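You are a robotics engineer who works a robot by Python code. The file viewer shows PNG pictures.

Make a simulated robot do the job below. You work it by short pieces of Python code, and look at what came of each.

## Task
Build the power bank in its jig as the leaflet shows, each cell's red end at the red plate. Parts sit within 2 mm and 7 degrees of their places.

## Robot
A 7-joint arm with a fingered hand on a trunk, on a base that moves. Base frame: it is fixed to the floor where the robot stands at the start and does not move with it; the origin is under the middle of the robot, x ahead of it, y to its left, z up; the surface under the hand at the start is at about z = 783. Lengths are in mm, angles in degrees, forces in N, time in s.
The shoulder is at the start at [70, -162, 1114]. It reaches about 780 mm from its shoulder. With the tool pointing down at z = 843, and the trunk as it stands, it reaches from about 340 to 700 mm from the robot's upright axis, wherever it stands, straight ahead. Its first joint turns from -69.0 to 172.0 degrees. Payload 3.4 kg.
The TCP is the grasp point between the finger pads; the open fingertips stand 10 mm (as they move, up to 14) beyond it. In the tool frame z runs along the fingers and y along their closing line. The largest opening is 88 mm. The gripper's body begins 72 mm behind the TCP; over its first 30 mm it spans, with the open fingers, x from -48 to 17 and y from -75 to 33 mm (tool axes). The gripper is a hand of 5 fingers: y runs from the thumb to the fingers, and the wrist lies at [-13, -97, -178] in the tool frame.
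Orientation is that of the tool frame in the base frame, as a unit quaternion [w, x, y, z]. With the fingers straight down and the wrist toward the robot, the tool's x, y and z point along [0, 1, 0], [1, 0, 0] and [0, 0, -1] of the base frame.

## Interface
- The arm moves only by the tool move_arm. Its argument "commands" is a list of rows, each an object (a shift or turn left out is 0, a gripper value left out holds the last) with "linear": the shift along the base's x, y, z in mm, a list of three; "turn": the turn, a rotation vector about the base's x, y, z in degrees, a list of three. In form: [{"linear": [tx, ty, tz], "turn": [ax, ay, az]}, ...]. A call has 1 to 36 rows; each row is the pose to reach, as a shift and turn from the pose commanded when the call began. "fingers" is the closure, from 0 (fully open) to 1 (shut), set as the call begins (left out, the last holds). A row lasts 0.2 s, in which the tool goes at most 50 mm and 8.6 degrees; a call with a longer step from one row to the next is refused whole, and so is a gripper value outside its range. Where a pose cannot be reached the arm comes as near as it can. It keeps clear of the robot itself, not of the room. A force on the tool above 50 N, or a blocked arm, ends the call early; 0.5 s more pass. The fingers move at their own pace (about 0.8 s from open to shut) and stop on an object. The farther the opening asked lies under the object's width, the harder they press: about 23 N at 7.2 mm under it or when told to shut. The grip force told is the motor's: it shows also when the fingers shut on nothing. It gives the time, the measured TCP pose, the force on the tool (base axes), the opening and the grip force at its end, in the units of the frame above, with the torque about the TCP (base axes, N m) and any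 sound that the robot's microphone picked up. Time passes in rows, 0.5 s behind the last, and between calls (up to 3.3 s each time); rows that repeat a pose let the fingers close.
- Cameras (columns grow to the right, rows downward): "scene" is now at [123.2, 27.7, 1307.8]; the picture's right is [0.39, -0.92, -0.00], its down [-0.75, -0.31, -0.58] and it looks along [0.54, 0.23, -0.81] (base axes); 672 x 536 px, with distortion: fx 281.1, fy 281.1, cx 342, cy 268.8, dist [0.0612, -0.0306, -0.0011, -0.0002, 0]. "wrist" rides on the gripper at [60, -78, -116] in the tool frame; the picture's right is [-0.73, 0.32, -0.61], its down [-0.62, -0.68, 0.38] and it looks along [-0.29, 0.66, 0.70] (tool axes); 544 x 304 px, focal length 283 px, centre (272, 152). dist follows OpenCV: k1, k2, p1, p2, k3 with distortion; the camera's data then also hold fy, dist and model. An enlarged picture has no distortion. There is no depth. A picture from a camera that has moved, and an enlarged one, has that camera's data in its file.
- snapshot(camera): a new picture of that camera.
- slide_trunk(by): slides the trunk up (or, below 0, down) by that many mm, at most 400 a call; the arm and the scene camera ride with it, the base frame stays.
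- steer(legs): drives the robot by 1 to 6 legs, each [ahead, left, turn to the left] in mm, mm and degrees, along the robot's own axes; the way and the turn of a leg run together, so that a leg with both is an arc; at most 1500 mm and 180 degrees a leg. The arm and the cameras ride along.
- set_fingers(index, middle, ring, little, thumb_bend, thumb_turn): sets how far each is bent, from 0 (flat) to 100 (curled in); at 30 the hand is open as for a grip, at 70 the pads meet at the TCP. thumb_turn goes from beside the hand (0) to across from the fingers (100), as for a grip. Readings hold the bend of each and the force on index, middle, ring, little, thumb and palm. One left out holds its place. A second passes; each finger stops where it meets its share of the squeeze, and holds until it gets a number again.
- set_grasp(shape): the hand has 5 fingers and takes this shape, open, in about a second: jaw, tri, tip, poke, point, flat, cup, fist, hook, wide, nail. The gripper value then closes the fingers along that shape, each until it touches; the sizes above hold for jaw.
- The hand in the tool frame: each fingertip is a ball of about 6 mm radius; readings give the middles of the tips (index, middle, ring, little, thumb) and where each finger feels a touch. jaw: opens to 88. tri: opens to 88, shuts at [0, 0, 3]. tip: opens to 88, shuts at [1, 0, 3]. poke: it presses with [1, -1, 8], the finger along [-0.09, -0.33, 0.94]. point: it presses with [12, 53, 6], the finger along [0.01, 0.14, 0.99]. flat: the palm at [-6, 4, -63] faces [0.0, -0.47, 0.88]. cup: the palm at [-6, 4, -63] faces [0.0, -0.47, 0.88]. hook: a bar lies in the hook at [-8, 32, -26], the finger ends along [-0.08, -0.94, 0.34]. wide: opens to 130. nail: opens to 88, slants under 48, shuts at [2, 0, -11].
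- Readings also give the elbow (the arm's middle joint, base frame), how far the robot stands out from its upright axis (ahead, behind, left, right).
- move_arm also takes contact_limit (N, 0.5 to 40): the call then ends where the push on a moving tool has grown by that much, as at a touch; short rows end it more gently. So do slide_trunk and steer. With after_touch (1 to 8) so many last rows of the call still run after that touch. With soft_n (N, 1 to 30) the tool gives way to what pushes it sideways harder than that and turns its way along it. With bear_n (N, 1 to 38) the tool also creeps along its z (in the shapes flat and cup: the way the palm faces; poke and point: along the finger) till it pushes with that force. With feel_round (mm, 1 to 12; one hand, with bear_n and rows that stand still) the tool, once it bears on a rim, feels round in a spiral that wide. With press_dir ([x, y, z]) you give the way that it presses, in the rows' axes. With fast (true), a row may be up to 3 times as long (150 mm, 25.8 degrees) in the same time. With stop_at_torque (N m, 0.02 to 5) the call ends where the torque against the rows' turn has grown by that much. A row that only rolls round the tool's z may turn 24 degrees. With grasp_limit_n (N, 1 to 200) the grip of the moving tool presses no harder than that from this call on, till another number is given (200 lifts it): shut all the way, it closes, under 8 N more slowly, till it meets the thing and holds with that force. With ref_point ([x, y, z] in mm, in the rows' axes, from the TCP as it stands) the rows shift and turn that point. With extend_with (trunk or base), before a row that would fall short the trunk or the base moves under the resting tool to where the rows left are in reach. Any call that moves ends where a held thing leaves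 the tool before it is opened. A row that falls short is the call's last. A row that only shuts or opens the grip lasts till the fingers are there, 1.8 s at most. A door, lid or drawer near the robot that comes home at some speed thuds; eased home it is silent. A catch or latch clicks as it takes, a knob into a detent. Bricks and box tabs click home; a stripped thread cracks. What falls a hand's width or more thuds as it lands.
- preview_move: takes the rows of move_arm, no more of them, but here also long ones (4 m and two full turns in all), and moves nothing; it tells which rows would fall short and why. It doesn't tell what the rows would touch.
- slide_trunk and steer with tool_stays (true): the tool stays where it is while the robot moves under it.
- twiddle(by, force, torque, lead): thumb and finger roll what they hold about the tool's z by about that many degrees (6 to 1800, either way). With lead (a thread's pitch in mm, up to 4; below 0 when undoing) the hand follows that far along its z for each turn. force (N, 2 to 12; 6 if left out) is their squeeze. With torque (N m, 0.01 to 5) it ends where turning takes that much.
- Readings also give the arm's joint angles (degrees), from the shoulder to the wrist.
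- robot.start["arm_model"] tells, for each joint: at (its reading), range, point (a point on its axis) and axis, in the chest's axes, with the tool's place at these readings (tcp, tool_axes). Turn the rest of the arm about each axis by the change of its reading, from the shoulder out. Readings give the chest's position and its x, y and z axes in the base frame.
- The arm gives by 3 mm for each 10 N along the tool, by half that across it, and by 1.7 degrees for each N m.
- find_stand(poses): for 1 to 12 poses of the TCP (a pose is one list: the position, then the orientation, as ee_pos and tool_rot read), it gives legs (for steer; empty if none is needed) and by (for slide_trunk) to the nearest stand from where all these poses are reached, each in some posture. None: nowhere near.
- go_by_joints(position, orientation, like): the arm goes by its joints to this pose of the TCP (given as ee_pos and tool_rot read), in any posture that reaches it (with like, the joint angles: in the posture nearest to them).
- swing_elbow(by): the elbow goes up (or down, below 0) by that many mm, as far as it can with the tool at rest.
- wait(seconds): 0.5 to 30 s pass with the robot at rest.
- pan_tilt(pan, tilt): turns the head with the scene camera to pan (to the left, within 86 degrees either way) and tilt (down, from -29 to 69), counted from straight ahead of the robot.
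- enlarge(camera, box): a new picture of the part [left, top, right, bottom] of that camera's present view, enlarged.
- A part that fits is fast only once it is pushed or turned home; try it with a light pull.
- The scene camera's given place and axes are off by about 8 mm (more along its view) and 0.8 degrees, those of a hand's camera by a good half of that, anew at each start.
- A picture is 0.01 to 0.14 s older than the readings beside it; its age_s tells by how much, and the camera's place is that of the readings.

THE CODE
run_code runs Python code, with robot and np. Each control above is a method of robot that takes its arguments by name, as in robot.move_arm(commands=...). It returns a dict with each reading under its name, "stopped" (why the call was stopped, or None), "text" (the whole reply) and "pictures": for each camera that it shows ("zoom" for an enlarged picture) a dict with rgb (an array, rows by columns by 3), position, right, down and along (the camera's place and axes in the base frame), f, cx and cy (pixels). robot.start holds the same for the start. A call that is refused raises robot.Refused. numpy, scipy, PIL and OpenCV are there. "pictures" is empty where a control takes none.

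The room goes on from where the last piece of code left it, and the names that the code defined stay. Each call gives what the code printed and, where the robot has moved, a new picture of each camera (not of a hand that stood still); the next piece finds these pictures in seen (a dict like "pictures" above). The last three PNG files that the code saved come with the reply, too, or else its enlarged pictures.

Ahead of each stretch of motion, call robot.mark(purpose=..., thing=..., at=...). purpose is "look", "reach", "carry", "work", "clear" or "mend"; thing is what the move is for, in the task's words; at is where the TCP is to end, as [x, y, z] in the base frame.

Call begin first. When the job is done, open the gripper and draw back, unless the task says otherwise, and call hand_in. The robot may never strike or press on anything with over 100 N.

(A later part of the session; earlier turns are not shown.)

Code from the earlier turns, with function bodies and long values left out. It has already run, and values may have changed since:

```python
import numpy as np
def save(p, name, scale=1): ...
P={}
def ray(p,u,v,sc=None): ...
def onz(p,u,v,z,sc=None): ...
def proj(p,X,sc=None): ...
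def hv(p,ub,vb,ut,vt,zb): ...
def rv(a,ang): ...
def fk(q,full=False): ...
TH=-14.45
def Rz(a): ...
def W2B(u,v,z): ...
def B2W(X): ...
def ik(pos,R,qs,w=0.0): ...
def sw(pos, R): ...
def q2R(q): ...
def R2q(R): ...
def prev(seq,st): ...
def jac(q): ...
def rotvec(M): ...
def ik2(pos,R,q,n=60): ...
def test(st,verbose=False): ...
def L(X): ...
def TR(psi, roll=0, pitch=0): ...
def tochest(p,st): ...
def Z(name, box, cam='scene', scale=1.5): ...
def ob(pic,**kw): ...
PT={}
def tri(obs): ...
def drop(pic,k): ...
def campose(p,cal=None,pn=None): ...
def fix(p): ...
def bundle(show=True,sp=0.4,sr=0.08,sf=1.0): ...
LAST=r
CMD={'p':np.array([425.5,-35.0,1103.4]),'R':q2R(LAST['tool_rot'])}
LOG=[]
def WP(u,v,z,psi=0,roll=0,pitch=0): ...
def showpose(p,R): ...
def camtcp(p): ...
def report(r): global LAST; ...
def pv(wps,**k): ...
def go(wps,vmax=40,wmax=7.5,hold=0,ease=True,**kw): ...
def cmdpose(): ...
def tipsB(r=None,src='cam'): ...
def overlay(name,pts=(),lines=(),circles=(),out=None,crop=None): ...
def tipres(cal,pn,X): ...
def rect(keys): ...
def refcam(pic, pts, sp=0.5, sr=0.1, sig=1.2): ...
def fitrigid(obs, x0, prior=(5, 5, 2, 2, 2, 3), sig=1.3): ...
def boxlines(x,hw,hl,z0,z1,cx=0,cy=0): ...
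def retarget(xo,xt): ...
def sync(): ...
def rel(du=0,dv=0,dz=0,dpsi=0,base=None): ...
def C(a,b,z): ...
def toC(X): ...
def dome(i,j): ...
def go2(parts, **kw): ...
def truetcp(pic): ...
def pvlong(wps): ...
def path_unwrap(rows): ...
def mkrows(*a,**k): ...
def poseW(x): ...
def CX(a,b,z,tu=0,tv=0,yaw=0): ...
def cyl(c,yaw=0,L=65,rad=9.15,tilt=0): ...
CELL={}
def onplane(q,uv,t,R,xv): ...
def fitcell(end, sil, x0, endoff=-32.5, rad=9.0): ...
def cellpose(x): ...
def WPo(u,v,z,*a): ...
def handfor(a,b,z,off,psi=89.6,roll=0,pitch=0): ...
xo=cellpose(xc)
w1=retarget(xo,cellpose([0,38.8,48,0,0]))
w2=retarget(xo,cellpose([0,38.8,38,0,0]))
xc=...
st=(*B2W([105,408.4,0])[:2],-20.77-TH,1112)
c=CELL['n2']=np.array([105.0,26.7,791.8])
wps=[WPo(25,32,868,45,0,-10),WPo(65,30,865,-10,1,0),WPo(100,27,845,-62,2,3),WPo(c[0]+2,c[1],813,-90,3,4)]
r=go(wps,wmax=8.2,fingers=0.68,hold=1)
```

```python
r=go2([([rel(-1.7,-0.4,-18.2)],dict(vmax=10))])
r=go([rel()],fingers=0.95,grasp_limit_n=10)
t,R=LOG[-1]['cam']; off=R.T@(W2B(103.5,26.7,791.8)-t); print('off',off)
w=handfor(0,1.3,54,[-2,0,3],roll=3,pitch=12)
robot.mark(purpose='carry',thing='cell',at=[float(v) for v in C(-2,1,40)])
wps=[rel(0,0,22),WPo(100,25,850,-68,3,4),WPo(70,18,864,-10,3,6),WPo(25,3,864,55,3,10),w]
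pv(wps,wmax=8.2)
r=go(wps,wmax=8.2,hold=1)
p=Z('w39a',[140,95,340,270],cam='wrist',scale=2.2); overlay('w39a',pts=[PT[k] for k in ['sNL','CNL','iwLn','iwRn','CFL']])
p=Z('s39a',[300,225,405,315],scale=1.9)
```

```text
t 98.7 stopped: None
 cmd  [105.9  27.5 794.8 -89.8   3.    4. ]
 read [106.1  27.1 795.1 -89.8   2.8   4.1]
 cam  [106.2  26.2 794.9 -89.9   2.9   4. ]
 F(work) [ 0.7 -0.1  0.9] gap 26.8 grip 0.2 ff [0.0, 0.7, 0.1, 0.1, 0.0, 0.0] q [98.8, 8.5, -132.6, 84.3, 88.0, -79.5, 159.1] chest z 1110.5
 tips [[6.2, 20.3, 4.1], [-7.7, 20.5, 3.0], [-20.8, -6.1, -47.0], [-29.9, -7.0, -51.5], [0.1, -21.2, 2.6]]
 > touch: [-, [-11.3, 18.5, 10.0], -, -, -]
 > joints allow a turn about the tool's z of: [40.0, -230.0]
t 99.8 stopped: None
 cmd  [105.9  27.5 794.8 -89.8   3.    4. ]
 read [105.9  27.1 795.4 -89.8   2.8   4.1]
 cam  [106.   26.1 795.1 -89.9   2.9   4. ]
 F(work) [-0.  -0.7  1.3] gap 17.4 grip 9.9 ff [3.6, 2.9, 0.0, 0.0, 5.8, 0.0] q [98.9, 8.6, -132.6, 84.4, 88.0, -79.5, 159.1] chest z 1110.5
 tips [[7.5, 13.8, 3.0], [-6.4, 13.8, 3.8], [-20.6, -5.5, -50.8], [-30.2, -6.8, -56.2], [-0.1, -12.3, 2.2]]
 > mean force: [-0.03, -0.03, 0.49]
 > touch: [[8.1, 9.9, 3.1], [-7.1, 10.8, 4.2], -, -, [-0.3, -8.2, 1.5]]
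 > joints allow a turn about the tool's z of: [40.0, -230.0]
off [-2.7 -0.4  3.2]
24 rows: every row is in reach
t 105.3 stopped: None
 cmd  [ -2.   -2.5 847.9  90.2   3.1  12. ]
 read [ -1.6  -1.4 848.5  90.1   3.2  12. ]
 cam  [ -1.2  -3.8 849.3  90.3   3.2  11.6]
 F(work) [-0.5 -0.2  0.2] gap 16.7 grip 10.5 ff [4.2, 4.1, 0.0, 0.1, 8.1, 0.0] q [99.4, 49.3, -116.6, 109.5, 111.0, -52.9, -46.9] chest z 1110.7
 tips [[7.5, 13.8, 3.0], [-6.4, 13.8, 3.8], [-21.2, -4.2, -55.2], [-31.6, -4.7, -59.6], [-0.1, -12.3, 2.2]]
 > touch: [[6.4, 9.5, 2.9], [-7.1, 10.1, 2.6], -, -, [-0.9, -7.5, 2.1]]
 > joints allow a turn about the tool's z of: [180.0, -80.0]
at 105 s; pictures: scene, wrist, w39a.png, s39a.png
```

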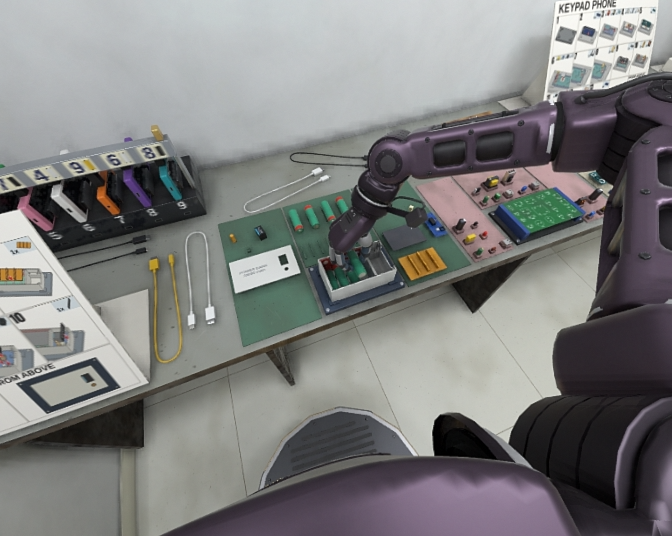

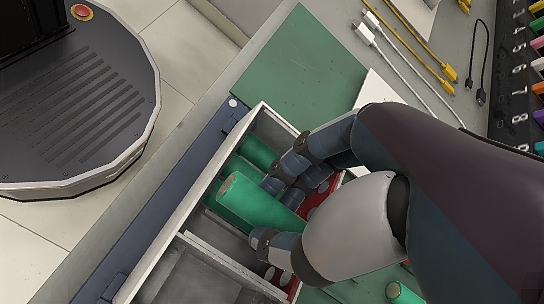

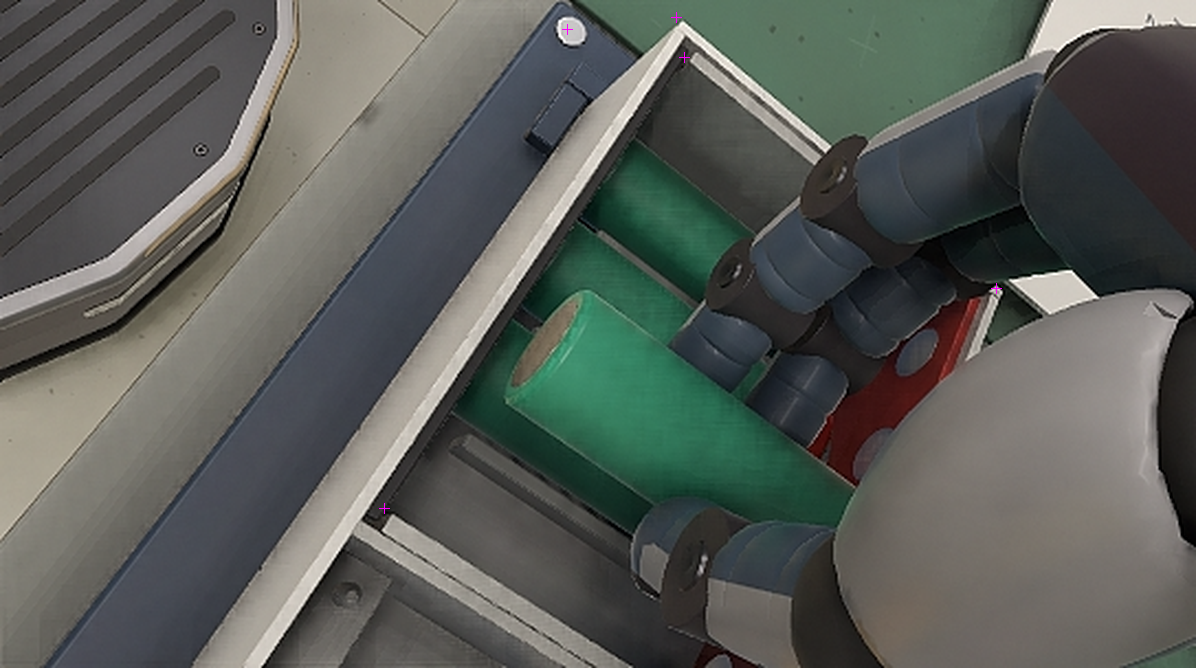

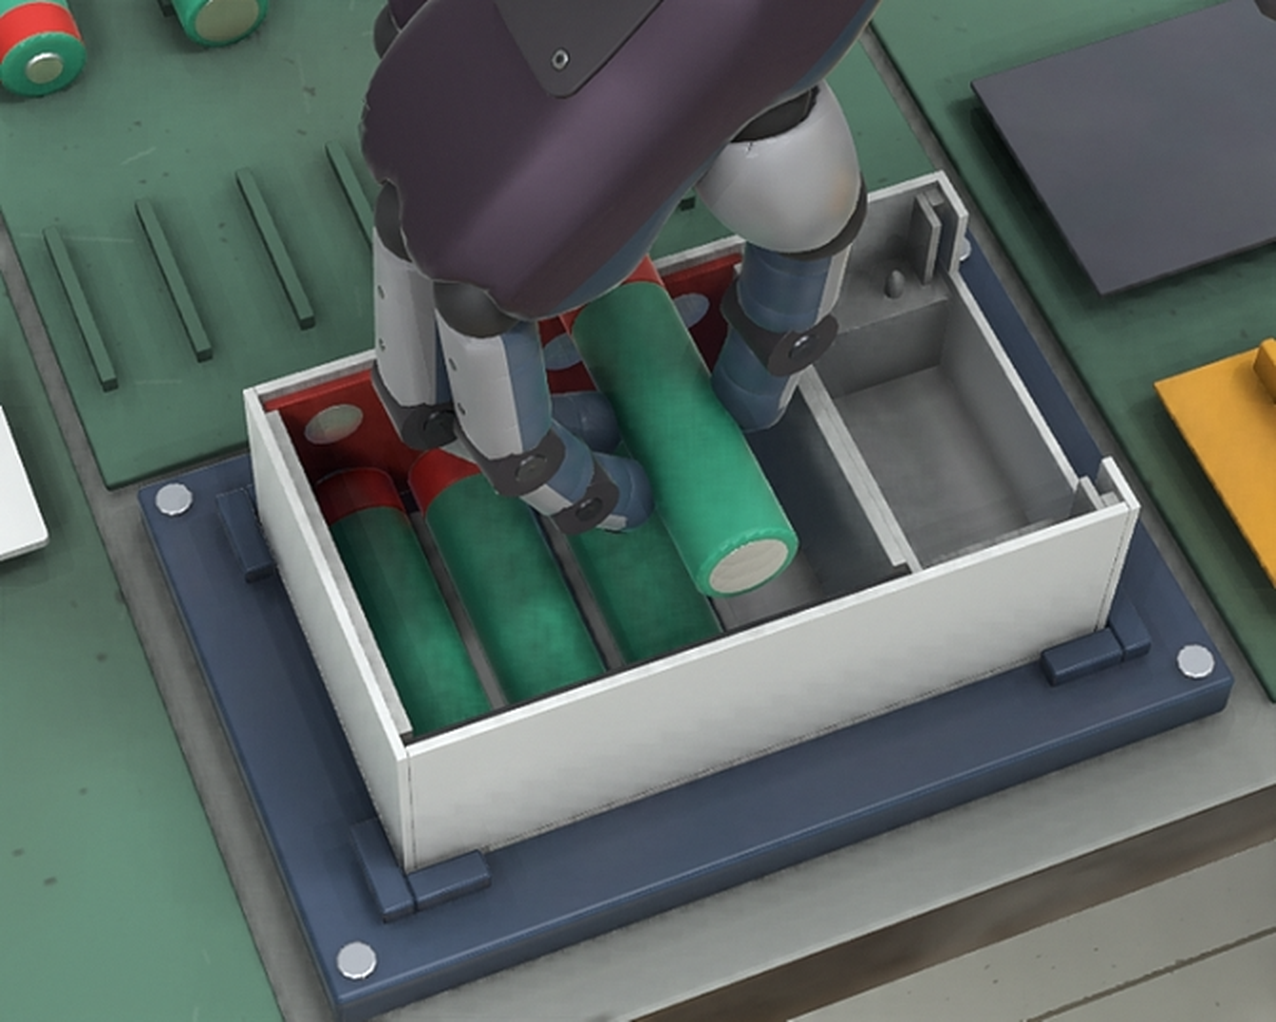

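```python
refcam('s39a',dict(sFL=(173,498),sNL=(357,961),sNR=(1195,661),CFL=(244,390),CFR=(942,170),CNR=(1140,505),n5=(44,66)))
refcam('w39a',dict(sNL=(571,31),CNL=(682,19),iwRn=(390,512),CFL=(998,283)),sp=0.6)
xc=fitcell([('s39a',(749,567)),('w39a',(545,342))],[('s39a',(573,337)),('s39a',(692,577)),('s39a',(661,281)),('s39a',(792,531)),('w39a',(598,297)),('w39a',(854,486)),('w39a',(513,407)),('w39a',(652,503))],[0,1.3,54,0,0])
xo=cellpose(xc)
w1=retarget(xo,cellpose([0,1.0,48,0,0])); w2=retarget(xo,cellpose([0,1.0,37.5,0,0]))
r=go2([([w1],dict(vmax=3.5,ease=False)),([w2],dict(vmax=4,ease=False))],contact_limit=3)
t,R=LOG[-1]['cam']; print('cell now',toC(t+R@(truetcp('w39a')[1].T@(C(*xc[:3])-truetcp('w39a')[0]))))
```

```text
refcam ('scene', 59) [ 0.3  -0.17 -0.06 -0.04 -0.   -0.  ] before [ 1.6 -2.1  1.  -4.7  1.7 -4.1  0.6 -3.4  1.  -2.5  0.9 -1.7  1.3 -1.2] after [ 0.3  0.5 -0.4 -1.6  0.8 -1.1 -0.7 -0.7  0.   0.3 -0.   1.3  0.   1.2]
refcam ('wrist', 59) [-0.67  0.07 -0.06 -0.01  0.07 -0.17] before [-3.7 -1.9 -5.7 -1.5 -5.4 -3.9 -1.4  5.7] after [-0.9 -1.1 -2.5 -0.7  0.8 -2.4  2.1  5.1]
cell [ 1.4   2.81 54.21  0.17 -0.29] res [ 1.2  0.1  0.5 -0.9 -0.5 -0.4 -0.1  0.  -0.3 -0.   0.6  0.4  0.6  0.9]
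t 106.8 stopped: None
 cmd  [ -3.4  -4.3 831.2  90.    2.8  12. ]
 read [ -4.2  -3.7 831.4  90.1   3.   12.1]
 cam  [ -4.4  -4.5 830.2  90.1   2.9  11.7]
 F(work) [-0.3 -0.1  0. ] gap 14.4 grip 10.2 ff [4.4, 3.4, 0.0, 0.0, 7.9, 0.1] q [97.1, 49.4, -117.3, 109.4, 108.7, -50.9, -47.0] chest z 1110.7
 tips [[7.5, 13.8, 3.0], [-6.3, 14.3, 2.3], [-21.2, -4.2, -55.2], [-31.6, -4.7, -59.6], [-0.1, -11.6, 2.2]]
 > touch: [[7.7, 9.7, 2.7], [-7.0, 10.6, 2.5], -, -, [-0.2, -8.6, 1.8]]
 > joints allow a turn about the tool's z of: [170.0, -90.0]
cell now [-1.1  2.3 35.3]
at 107 s; pictures: scene, wrist
```

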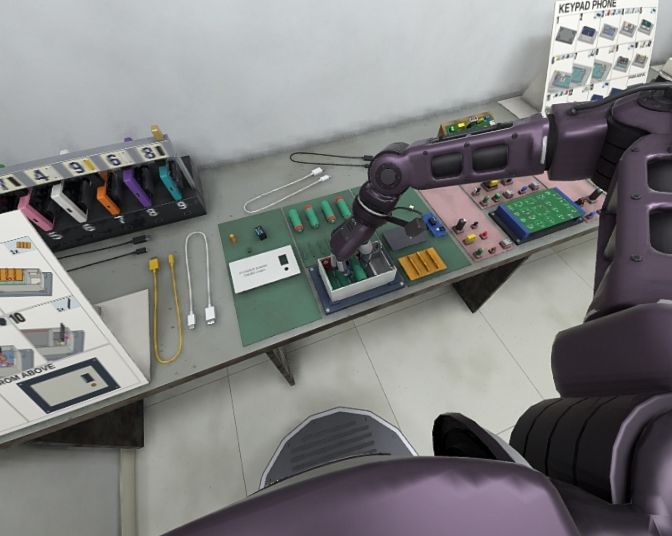

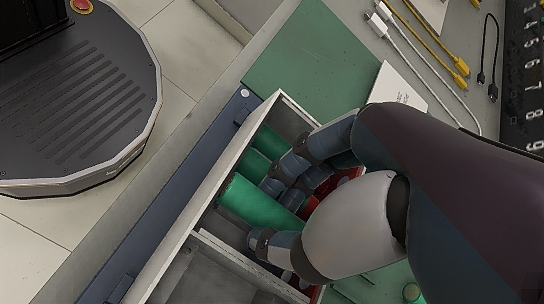

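```python
robot.mark(purpose='clear',thing='cell',at=[float(v) for v in C(-2,2,64)])
r=go2([([rel(0.6,-0.7,0.5)],dict(ease=False))],fingers=0.74)
p=Z('w40a',[140,110,360,304],cam='wrist',scale=2.2)
for k in ['orFL','orFR','orNR','orNL','padFL','padFR','padNR','padNL']: print(k,B2W(PT[k]))
print(rect(['orNL','orFL','orFR','orNR']),rect(['padNL','padFL','padFR','padNR']))
for a,b in [((249,330),(340,494)),((131,502),(451,669)),((341,388),(429,465)),((225,562),(541,638)),((436,447),(517,436)),((321,627),(631,605))]:
    print(B2W(tri([(fix(P['right1']),a),(fix(P['right3']),b)])))
```

```text
t 107.4 stopped: None
 cmd  [ -2.8  -5.  831.7  90.    2.8  12. ]
 read [ -3.2  -4.8 832.8  90.1   3.   12. ]
 cam  [ -2.7  -5.8 831.9  90.2   2.8  11.8]
 F(work) [0.6 0.1 0.8] gap 17.7 grip 0.1 ff [0.1, 0.1, 0.1, 0.1, 0.0, 0.0] q [97.1, 49.4, -117.1, 108.9, 109.0, -51.1, -47.5] chest z 1110.7
 tips [[7.4, 15.6, 4.2], [-6.6, 16.3, 3.5], [-21.2, -4.2, -55.2], [-31.6, -4.7, -59.6], [0.0, -14.2, 3.3]]
 > joints allow a turn about the tool's z of: [170.0, -80.0]
orFL [   6.7 -108.   790.7]
orFR [   6.3 -192.6  790.7]
orNR [ -51.1 -192.2  790.7]
orNL [ -51.  -107.7  790.7]
padFL [  86.8 -108.6  790.8]
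padFR [  86.3 -193.1  790.8]
padNR [  28.8 -192.6  790.8]
padNL [  29.1 -108.3  790.8]
(array([ -22.2, -150.1,  790.7]), np.float64(-0.22117372372646124), np.float64(57.536516472810106), np.float64(84.57698647346835)) (array([  57.8, -150.7,  790.8]), np.float64(-0.32382089282173415), np.float64(57.6366378239888), np.float64(84.35400791548504))
[   1.8 -127.4  800.8]
[ -46.5 -127.7  799.5]
[   1.5 -149.7  800.6]
[ -46.4 -149.8  799.2]
[   1.3 -172.1  800.6]
[ -46.7 -172.   799.4]
at 108 s; pictures: scene, wrist, w40a.png
```

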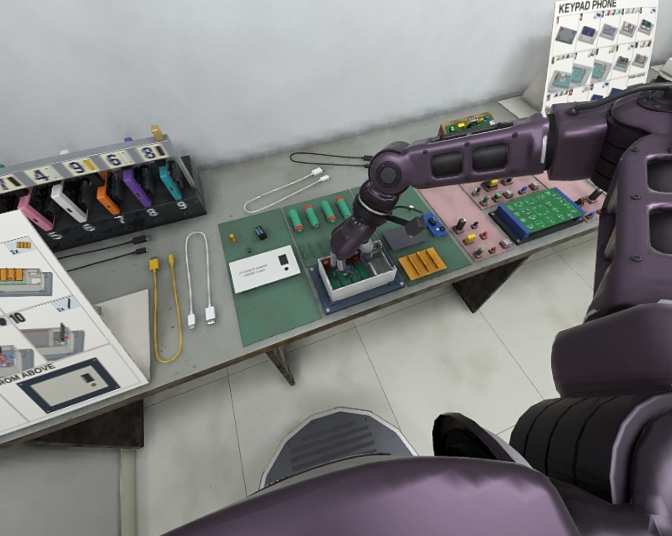

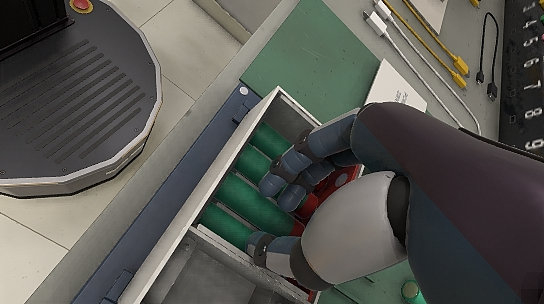

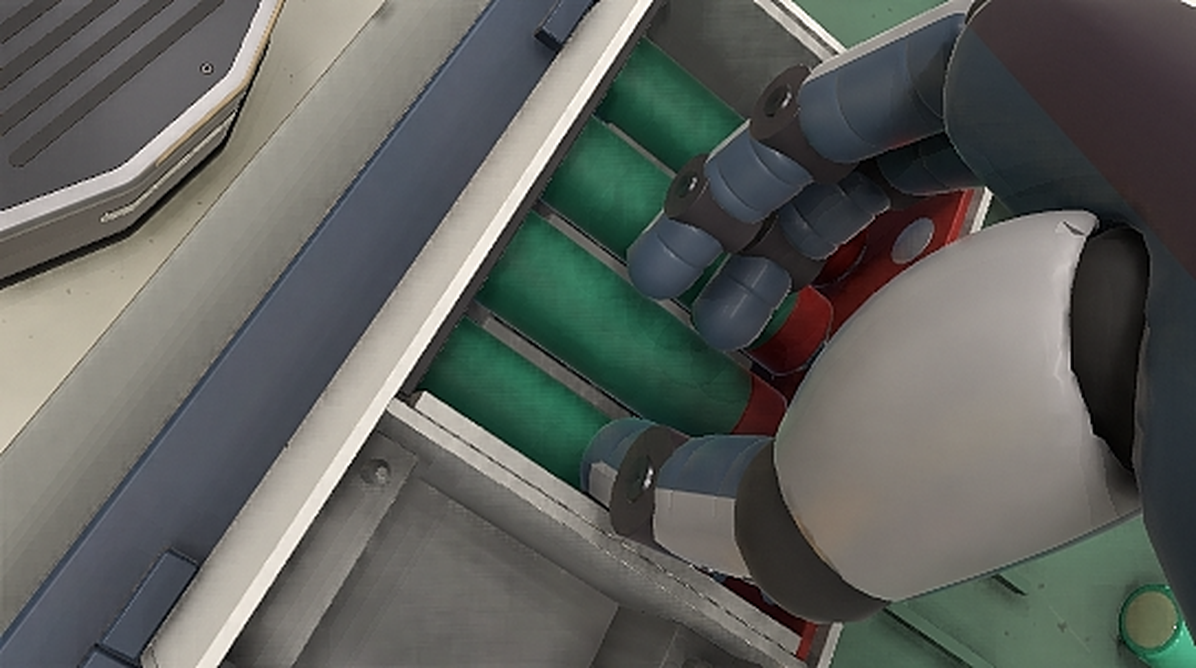

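```python
r=go2([([rel(0,1,6),rel(0,1,24)],dict(vmax=14,ease=False))])
robot.mark(purpose='reach',thing='orange spacer',at=[float(v) for v in W2B(-22.4,-150,799.5)])
r=go([WPo(-10,-60,866,89.7,1,6),WPo(-22.4,-148,845,89.7)])
r=robot.set_grasp(shape='tip'); report(r)
r=go([WPo(-22.4,-150,815,89.7)],fingers=0.87,vmax=10,hold=2)
p=Z('w42a',[130,130,350,304],cam='wrist',scale=2.2); overlay('w42a',pts=[PT[k] for k in ['orFL','orFR','orNR','orNL']],circles=[(x,6) for x in tipsB()[[0,4]]])
p=Z('s42a',[300,225,460,315],scale=1.9)
```

```text
t 108.5 stopped: None
 cmd  [ -2.8  -4.  855.7  90.    2.8  12. ]
 read [ -2.   -4.3 856.1  90.1   2.8  12. ]
 cam  [ -3.4  -5.  856.6  90.1   2.9  11.8]
 F(work) [-0.4 -0.2 -0.2] gap 22.3 grip 0.2 ff [0.0, 0.0, 0.0, 0.1, 0.0, 0.1] q [99.7, 50.4, -115.4, 110.4, 110.5, -54.1, -46.2] chest z 1110.7
 tips [[6.7, 16.8, 4.2], [-7.5, 17.7, 3.0], [-21.5, -5.7, -49.1], [-31.0, -6.7, -55.6], [0.0, -17.5, 3.4]]
 > joints allow a turn about the tool's z of: [180.0, -80.0]
t 110.1 stopped: None
 cmd  [ -21.8 -146.8  845.    89.7    0.     0. ]
 read [ -22.2 -146.8  846.9   89.9    0.1   -0.2]
 cam  [ -23.2 -148.5  846.7   89.9    0.    -0.5]
 F(work) [ 0.  -0.1 -0.1] gap 22.4 grip 0.1 ff [0.1, 0.0, 0.1, 0.0, 0.0, 0.0] q [93.4, 71.4, -111.5, 95.7, 128.7, -64.7, -87.2] chest z 1110.6
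 tips [[6.7, 16.8, 4.2], [-7.5, 17.7, 3.0], [-21.1, -5.8, -45.8], [-31.9, -7.0, -51.7], [0.0, -17.5, 3.4]]
 > joints allow a turn about the tool's z of: [150.0, -60.0]
t 111.0 stopped: None
 cmd  [ -21.8 -146.8  845.    89.7    0.     0. ]
 read [ -22.5 -146.3  846.6   89.9    0.1   -0.1]
 cam  [ -22.4 -148.7  845.2   89.8    0.2   -0.3]
 F(work) [-0.4 -0.3 -0.3] gap 76.6 grip 0.1 ff [0.0, 0.0, 0.1, 0.0, 0.0, 0.1] q [93.4, 71.4, -111.6, 95.8, 128.5, -64.6, -87.0] chest z 1110.6
 tips [[0.9, 49.7, 1.8], [-7.1, -3.1, -38.4], [-21.1, -5.8, -45.8], [-31.9, -7.0, -51.7], [-0.4, -49.5, 0.9]]
t 113.1 stopped: None
 cmd  [ -21.8 -148.8  815.    89.7    0.     0. ]
 read [ -22.5 -147.8  815.4   89.9    0.1   -0.1]
 cam  [ -22.3 -150.5  814.1   89.9    0.1   -0.3]
 F(work) [-0.2  0.4  0.5] gap 13.7 grip 0.1 ff [0.0, 0.1, 0.0, 0.0, 0.1, 0.1] q [88.6, 70.0, -111.7, 93.3, 128.9, -61.5, -90.7] chest z 1110.6
 tips [[0.9, 10.3, 3.1], [-7.0, -2.5, -38.7], [-21.1, -5.8, -45.8], [-31.9, -7.0, -51.7], [0.0, -12.1, 2.5]]
 > mean force: [-0.07, -0.03, -0.1]
 > joints allow a turn about the tool's z of: [50.0, -70.0]
at 113 s; pictures: scene, wrist, w42a.png, s42a.png
```

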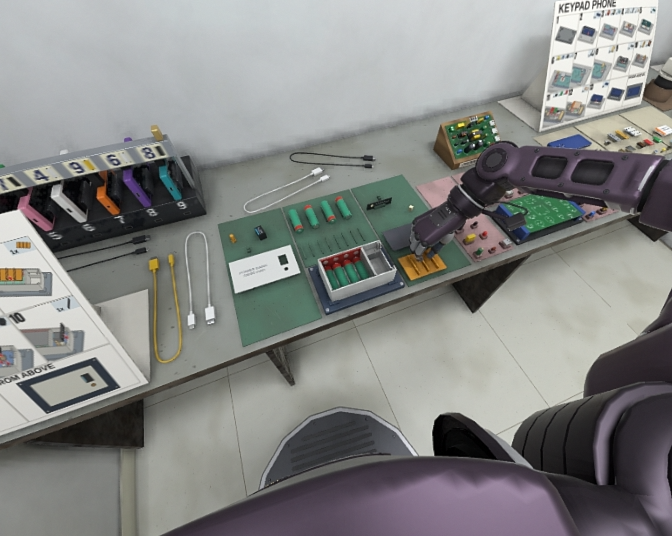

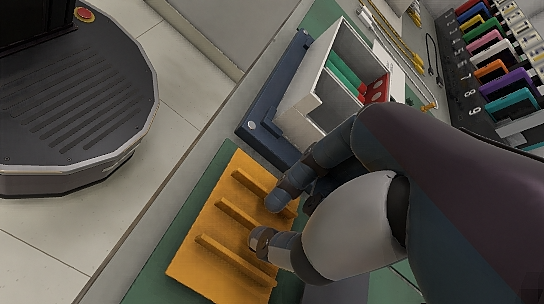

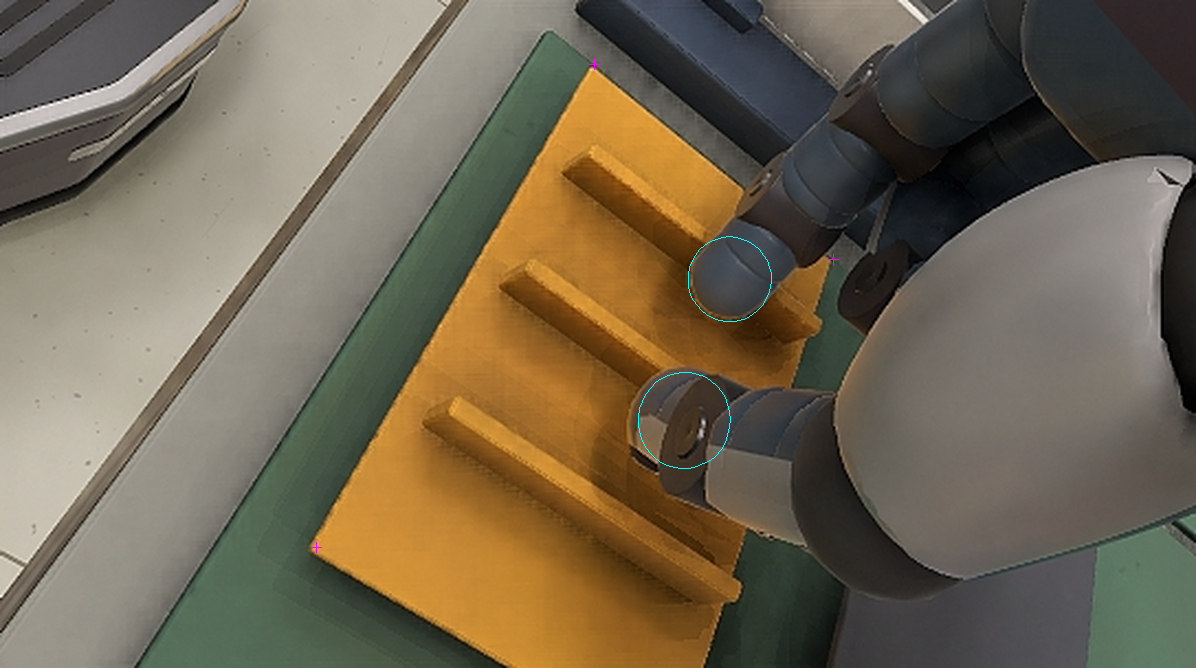

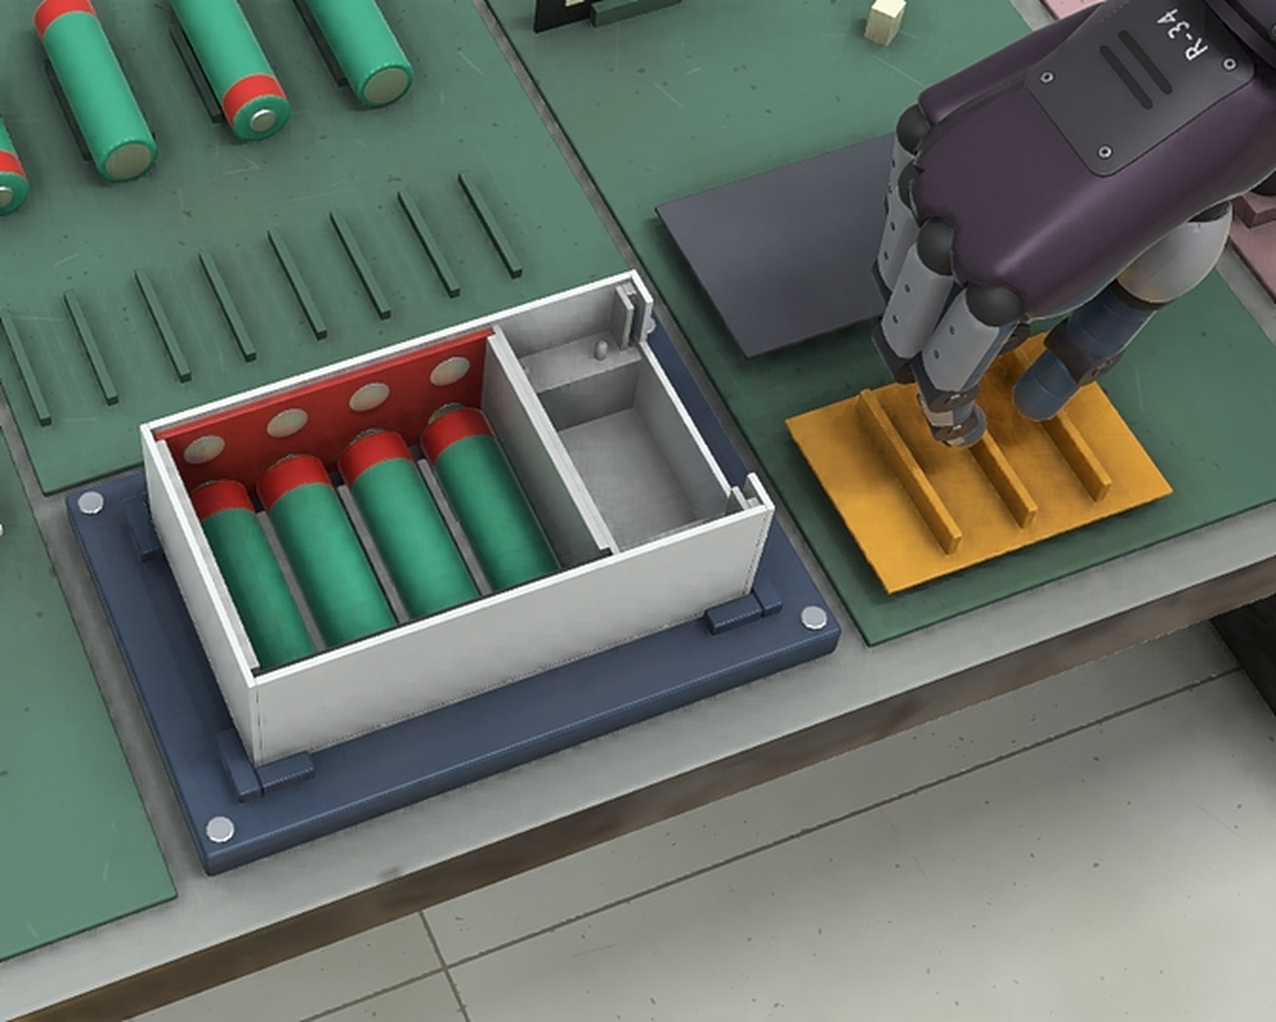

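```python
r=go2([([rel(0.3,1.0,-8)],dict(vmax=5,ease=False)),([rel(0.3,1.0,-15.3)],dict(vmax=2.5,ease=False))],contact_limit=2,fingers=0.9)
r=go([rel()],fingers=1.0,grasp_limit_n=10)
p=Z('w43a',[130,130,350,304],cam='wrist',scale=2.2); overlay('w43a',pts=[PT[k] for k in ['orFL','orFR','orNR','orNL']])
```

```text
t 114.9 stopped: stopped in row 5: the force on the tool changed by as much as was asked; the commanded pose now lies on the row's line, as far along as the tool got
 cmd  [ -21.5 -147.8  799.7   89.7    0.     0. ]
 read [ -21.  -144.9  801.7   89.9    0.1   -0.1]
 cam  [ -21.1 -147.7  803.5   89.8    0.1   -0.4]
 F(work) [-0.9 -0.  -0.3] gap 10.2 grip 0.1 ff [0.1, 0.0, 0.1, 0.0, 0.0, 0.0] q [86.4, 69.1, -111.5, 92.3, 129.0, -59.9, -91.9] chest z 1110.6
 tips [[0.9, 9.7, 2.4], [-7.0, -2.5, -38.7], [-21.1, -5.8, -45.8], [-30.3, -6.8, -51.6], [0.7, -10.8, 2.8]]
 > joints allow a turn about the tool's z of: [50.0, -120.0]
 > stopped in row 5: the force on the tool changed by as much as was asked; the commanded pose now lies on the row's line, as far along as the tool got
sync [ -21.5 -147.8  799.7] -> [ -21.2 -147.8  802.1]
t 116.2 stopped: None
 cmd  [ -21.2 -147.8  802.1   89.7    0.     0. ]
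 read [ -21.4 -144.5  801.6   89.9    0.3   -0.2]
 cam  [ -21.5 -147.3  803.5   89.8    0.1   -0.4]
 F(work) [-1.1 -0.1  1.5] gap 0.9 grip 9.8 ff [11.8, 0.0, 0.0, 0.0, 9.5, 0.1] q [86.3, 69.1, -111.5, 92.4, 129.0, -59.9, -91.9] chest z 1110.6
 tips [[3.1, 2.5, 3.6], [-7.5, -3.0, -44.0], [-20.5, -5.7, -50.4], [-29.7, -6.8, -55.2], [-2.4, -5.0, 0.2]]
 > mean force: [-0.17, 0.3, 0.48]
 > touch: [[1.4, 1.1, 4.1], -, -, -, [-0.3, -2.1, 1.5]]
 > joints allow a turn about the tool's z of: [50.0, -120.0]
at 116 s; pictures: scene, wrist, w43a.png
```

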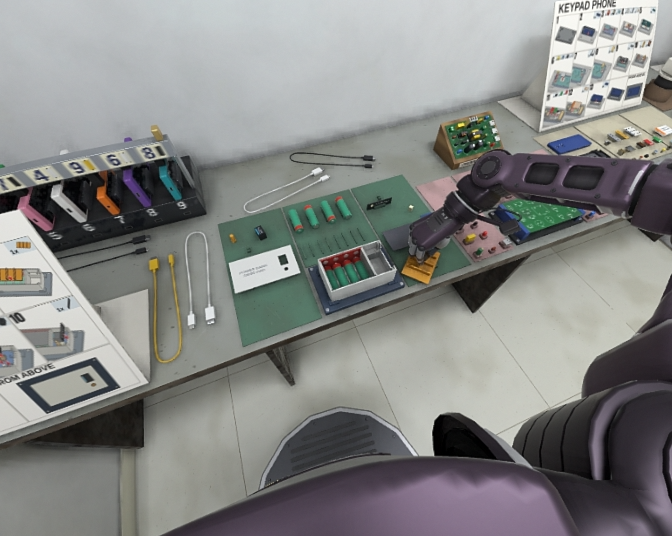

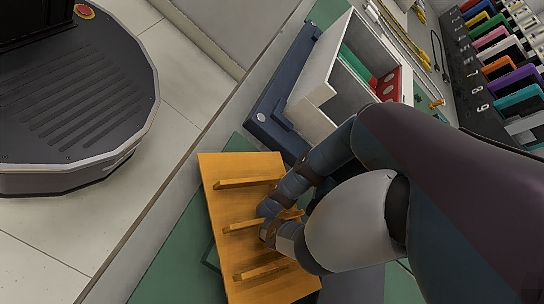

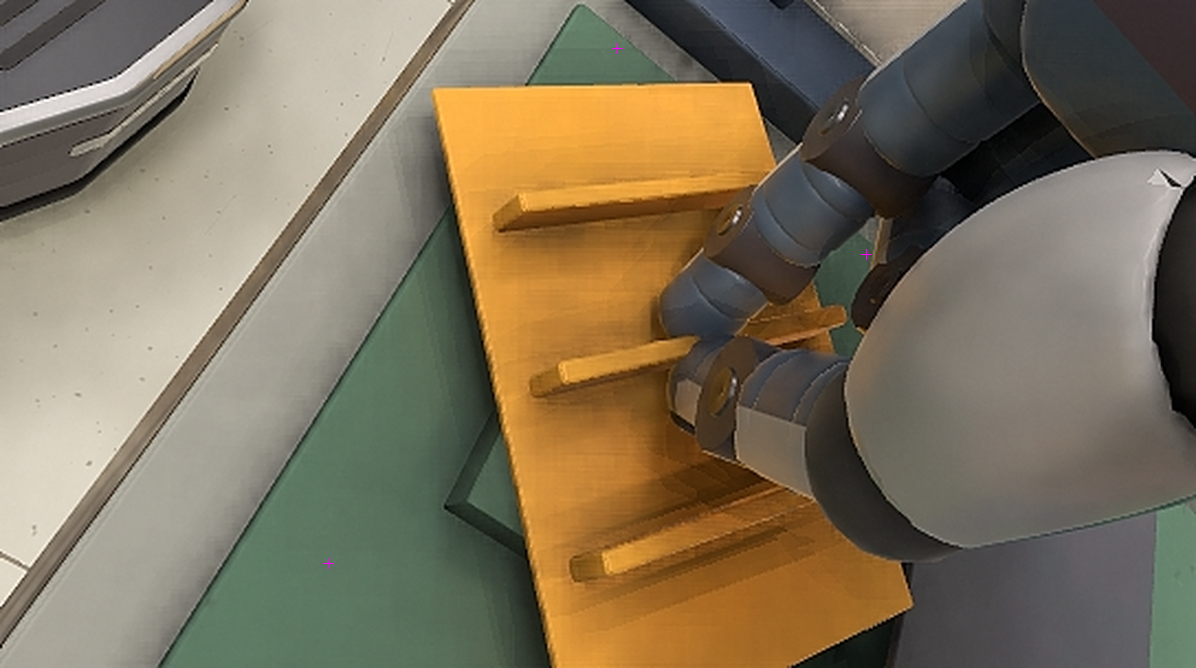

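```python
p=Z('s43a',[385,225,460,295],scale=1.9)
```

```text
at 116 s; pictures: s43a.png
```

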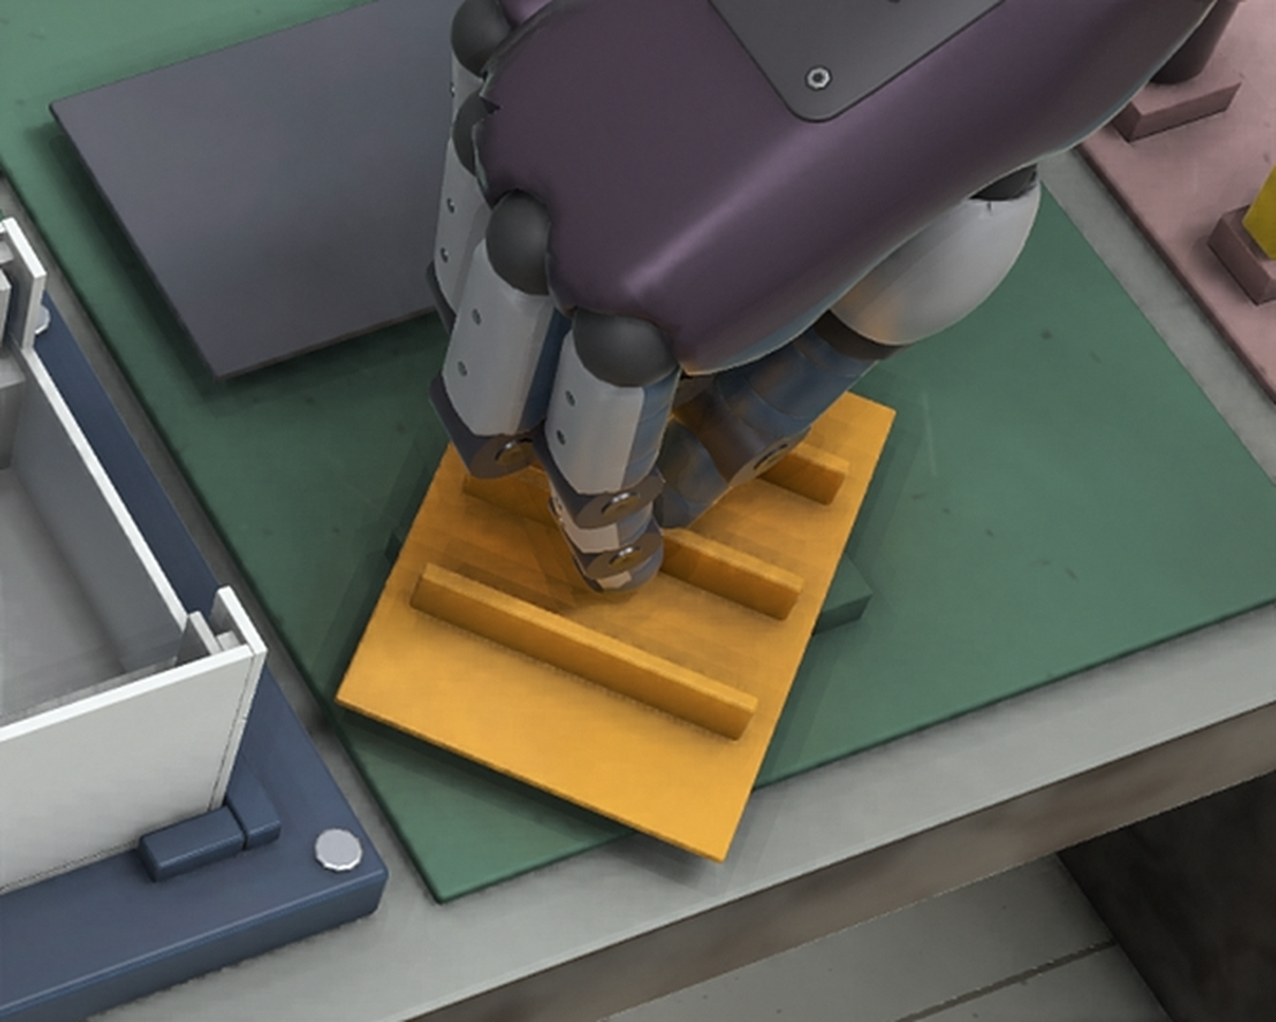

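```python
robot.mark(purpose='mend',thing='orange spacer',at=[float(v) for v in CMD['p']])
r=go2([([rel()],dict(ease=False,hold=2))],fingers=1.0,grasp_limit_n=2.5)
p=Z('w44a',[130,130,350,304],cam='wrist',scale=2.2); overlay('w44a',pts=[PT[k] for k in ['orFL','orFR','orNR','orNL']])
```

```text
t 117.3 stopped: None
 cmd  [ -21.2 -147.8  802.1   89.7    0.     0. ]
 read [ -21.1 -144.5  801.4   89.9    0.1   -0.1]
 cam  [ -21.2 -147.2  803.3   89.8    0.1   -0.4]
 F(work) [-0.3 -1.1  0.5] gap 2.3 grip 2.8 ff [2.4, 0.0, 0.0, 0.0, 2.4, 0.1] q [86.3, 69.0, -111.5, 92.4, 129.0, -59.8, -91.9] chest z 1110.6
 tips [[0.9, 5.6, 3.8], [-7.5, -2.2, -46.2], [-21.0, -5.3, -51.8], [-30.2, -5.6, -56.7], [-0.3, -7.6, 1.3]]
 > mean force: [-0.26, -0.02, 0.3]
 > touch: [[0.3, 1.7, 4.3], -, -, -, [1.4, -2.5, 3.0]]
 > joints allow a turn about the tool's z of: [50.0, -120.0]
at 117 s; pictures: scene, wrist, w44a.png
```

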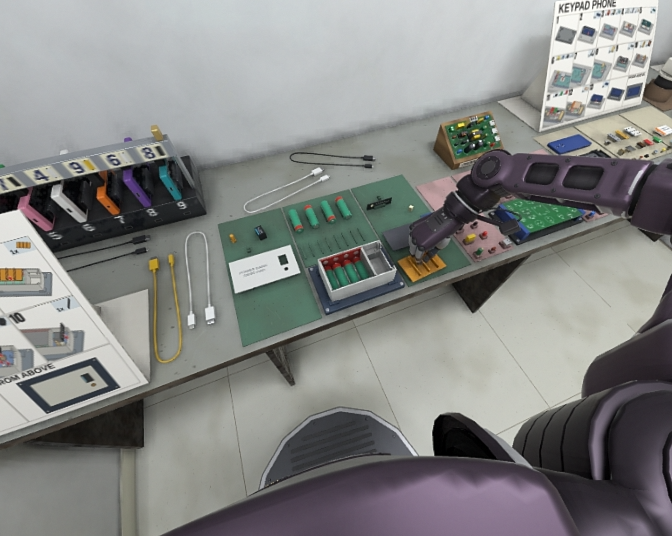

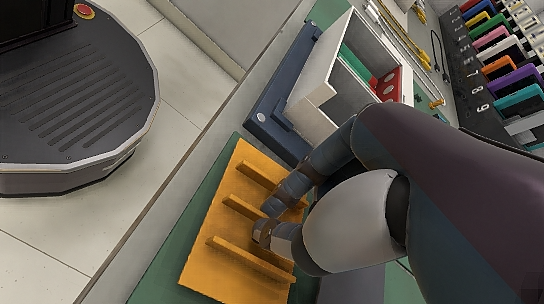

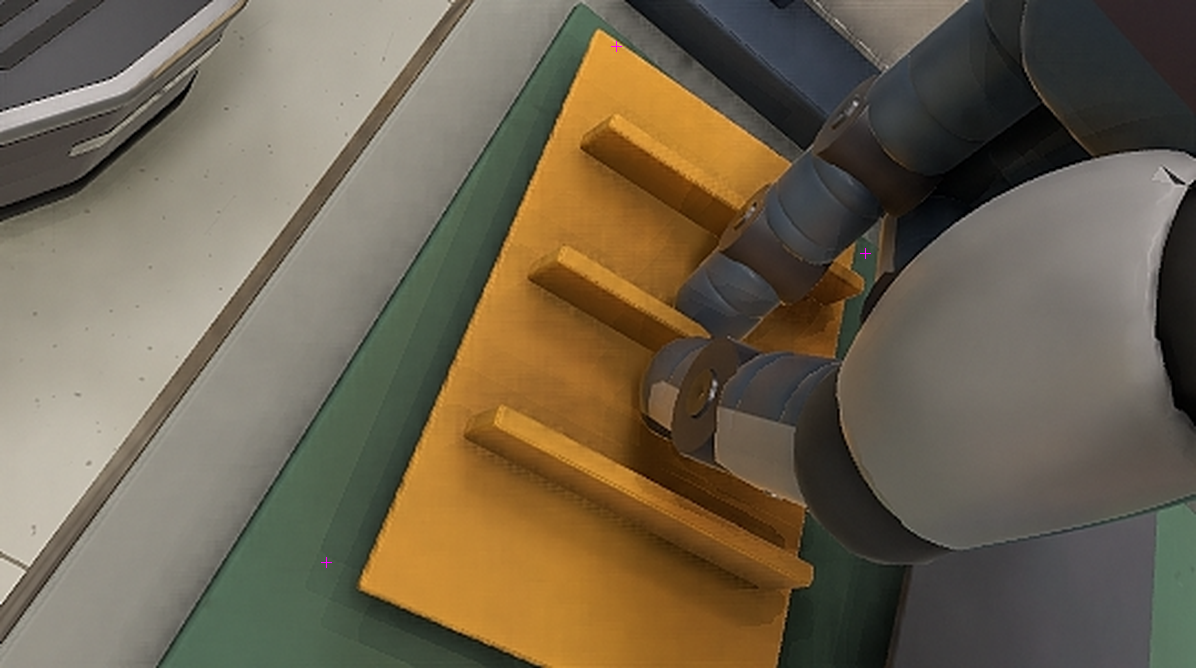

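```python
r=go2([([rel()],dict(ease=False))],fingers=0.93)
r=go2([([rel(0,-0.8,-3.0)],dict(vmax=1.5,ease=False,hold=1))],contact_limit=3.5)
p=Z('w45a',[130,130,350,304],cam='wrist',scale=2.2); overlay('w45a',pts=[PT[k] for k in ['orFL','orFR','orNR','orNL']])
```

```text
t 118.0 stopped: None
 cmd  [ -21.2 -147.8  802.1   89.7    0.     0. ]
 read [ -21.1 -144.5  801.4   89.9    0.1   -0.1]
 cam  [ -21.2 -147.3  803.2   89.8    0.1   -0.4]
 F(work) [0.3 0.2 0.8] gap 6.1 grip 0.1 ff [0.1, 0.1, 0.0, 0.1, 0.0, 0.1] q [86.3, 69.0, -111.5, 92.4, 129.0, -59.8, -91.9] chest z 1110.6
 tips [[1.0, 6.1, 2.4], [-7.5, -2.2, -46.2], [-21.0, -5.3, -51.8], [-31.0, -6.1, -55.5], [-0.5, -10.0, 2.1]]
 > mean force: [0.08, 0.25, -0.11]
 > joints allow a turn about the tool's z of: [50.0, -120.0]
t 119.3 stopped: stopped in row 4: the force on the tool changed by as much as was asked; the commanded pose now lies on the row's line, as far along as the tool got
 cmd  [ -21.2 -148.6  799.1   89.7    0.     0. ]
 read [ -21.5 -147.4  801.8   89.9    0.1   -0.1]
 cam  [ -20.3 -148.8  800.6   89.8    0.2   -0.3]
 F(work) [0.  1.1 1.7] gap 6.1 grip 2.1 ff [1.7, 0.1, 0.0, 0.0, 1.0, 0.0] q [86.1, 69.0, -111.3, 92.1, 129.1, -60.0, -92.1] chest z 1110.6
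 tips [[1.0, 6.1, 2.4], [-7.6, -2.7, -43.3], [-21.0, -5.9, -48.6], [-29.6, -7.1, -53.9], [-0.3, -7.1, 2.5]]
 > touch: [[2.3, 3.8, 6.2], -, -, -, [1.3, -3.8, 3.6]]
 > joints allow a turn about the tool's z of: [50.0, -110.0]
 > stopped in row 4: the force on the tool changed by as much as was asked; the commanded pose now lies on the row's line, as far along as the tool got
sync [ -21.2 -148.6  799.1] -> [ -21.2 -148.   801.1]
at 119 s; pictures: scene, wrist, w45a.png
```

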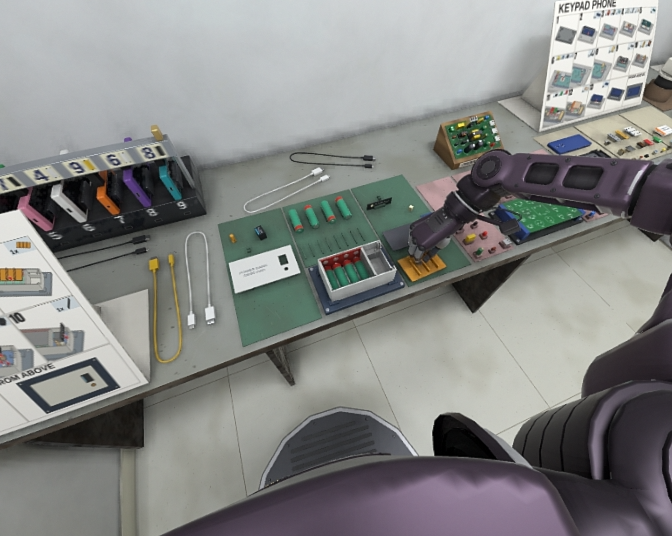

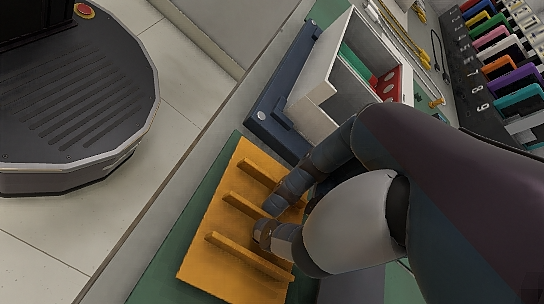

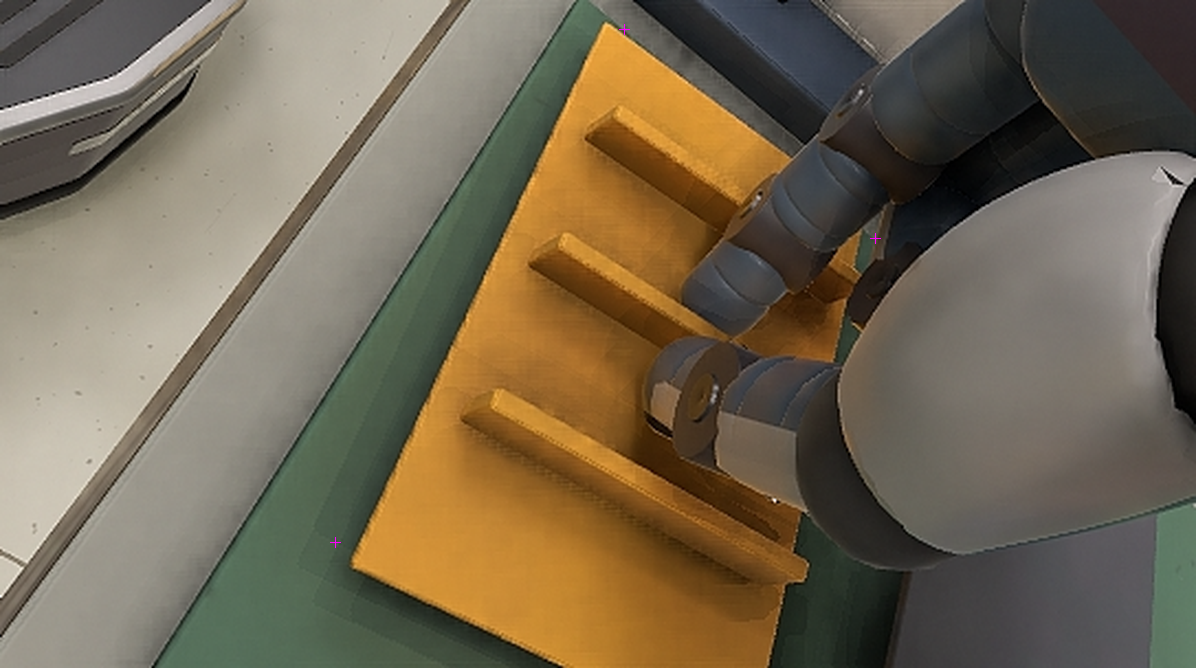

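```python
r=go2([([rel()],dict(ease=False,hold=1))],fingers=0.995,grasp_limit_n=3.5)
robot.mark(purpose='carry',thing='orange spacer',at=[float(v) for v in C(0,19.5,32)])
r=go2([([rel(0,0,6),rel(0,4,30)],dict(vmax=8))])
p=Z('w46a',[130,130,350,304],cam='wrist',scale=2.2)
p=Z('s46a',[375,215,465,300],scale=1.7)
```

```text
t 119.9 stopped: None
 cmd  [ -21.2 -148.   801.1   89.7    0.     0. ]
 read [ -21.5 -147.4  801.7   89.9    0.1   -0.1]
 cam  [ -20.3 -148.7  800.5   89.8    0.2   -0.3]
 F(work) [ 0.3 -0.1  0.3] gap 6.1 grip 3.4 ff [2.0, 0.0, 0.0, 0.0, 1.6, 0.0] q [86.1, 69.0, -111.3, 92.1, 129.1, -60.0, -92.1] chest z 1110.6
 tips [[1.0, 6.1, 2.4], [-6.9, -2.8, -45.2], [-21.7, -5.5, -50.3], [-31.3, -5.7, -56.2], [-0.3, -7.1, 2.5]]
 > mean force: [0.15, -0.03, 0.15]
 > touch: [[1.6, 3.2, 5.3], -, -, -, [1.0, -2.1, 2.6]]
 > joints allow a turn about the tool's z of: [50.0, -110.0]
t 121.7 stopped: None
 cmd  [ -21.2 -144.   831.1   89.7    0.     0. ]
 read [ -22.3 -144.8  832.    89.9    0.3   -0.2]
 cam  [ -21.8 -146.   830.1   89.8    0.2   -0.3]
 F(work) [0.2 0.5 0.5] gap 6.0 grip 3.8 ff [1.7, 0.0, 0.0, 0.0, 1.7, 0.0] q [89.4, 70.7, -109.5, 95.1, 127.8, -63.1, -87.7] chest z 1110.6
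 tips [[1.0, 6.1, 2.4], [-6.9, -2.8, -45.2], [-20.8, -5.2, -52.1], [-31.3, -5.7, -56.2], [-0.3, -7.1, 2.5]]
 > touch: [[0.4, 2.3, 3.0], -, -, -, [1.4, -2.5, 2.6]]
 > joints allow a turn about the tool's z of: [130.0, -60.0]
at 122 s; pictures: scene, wrist, w46a.png, s46a.png
```

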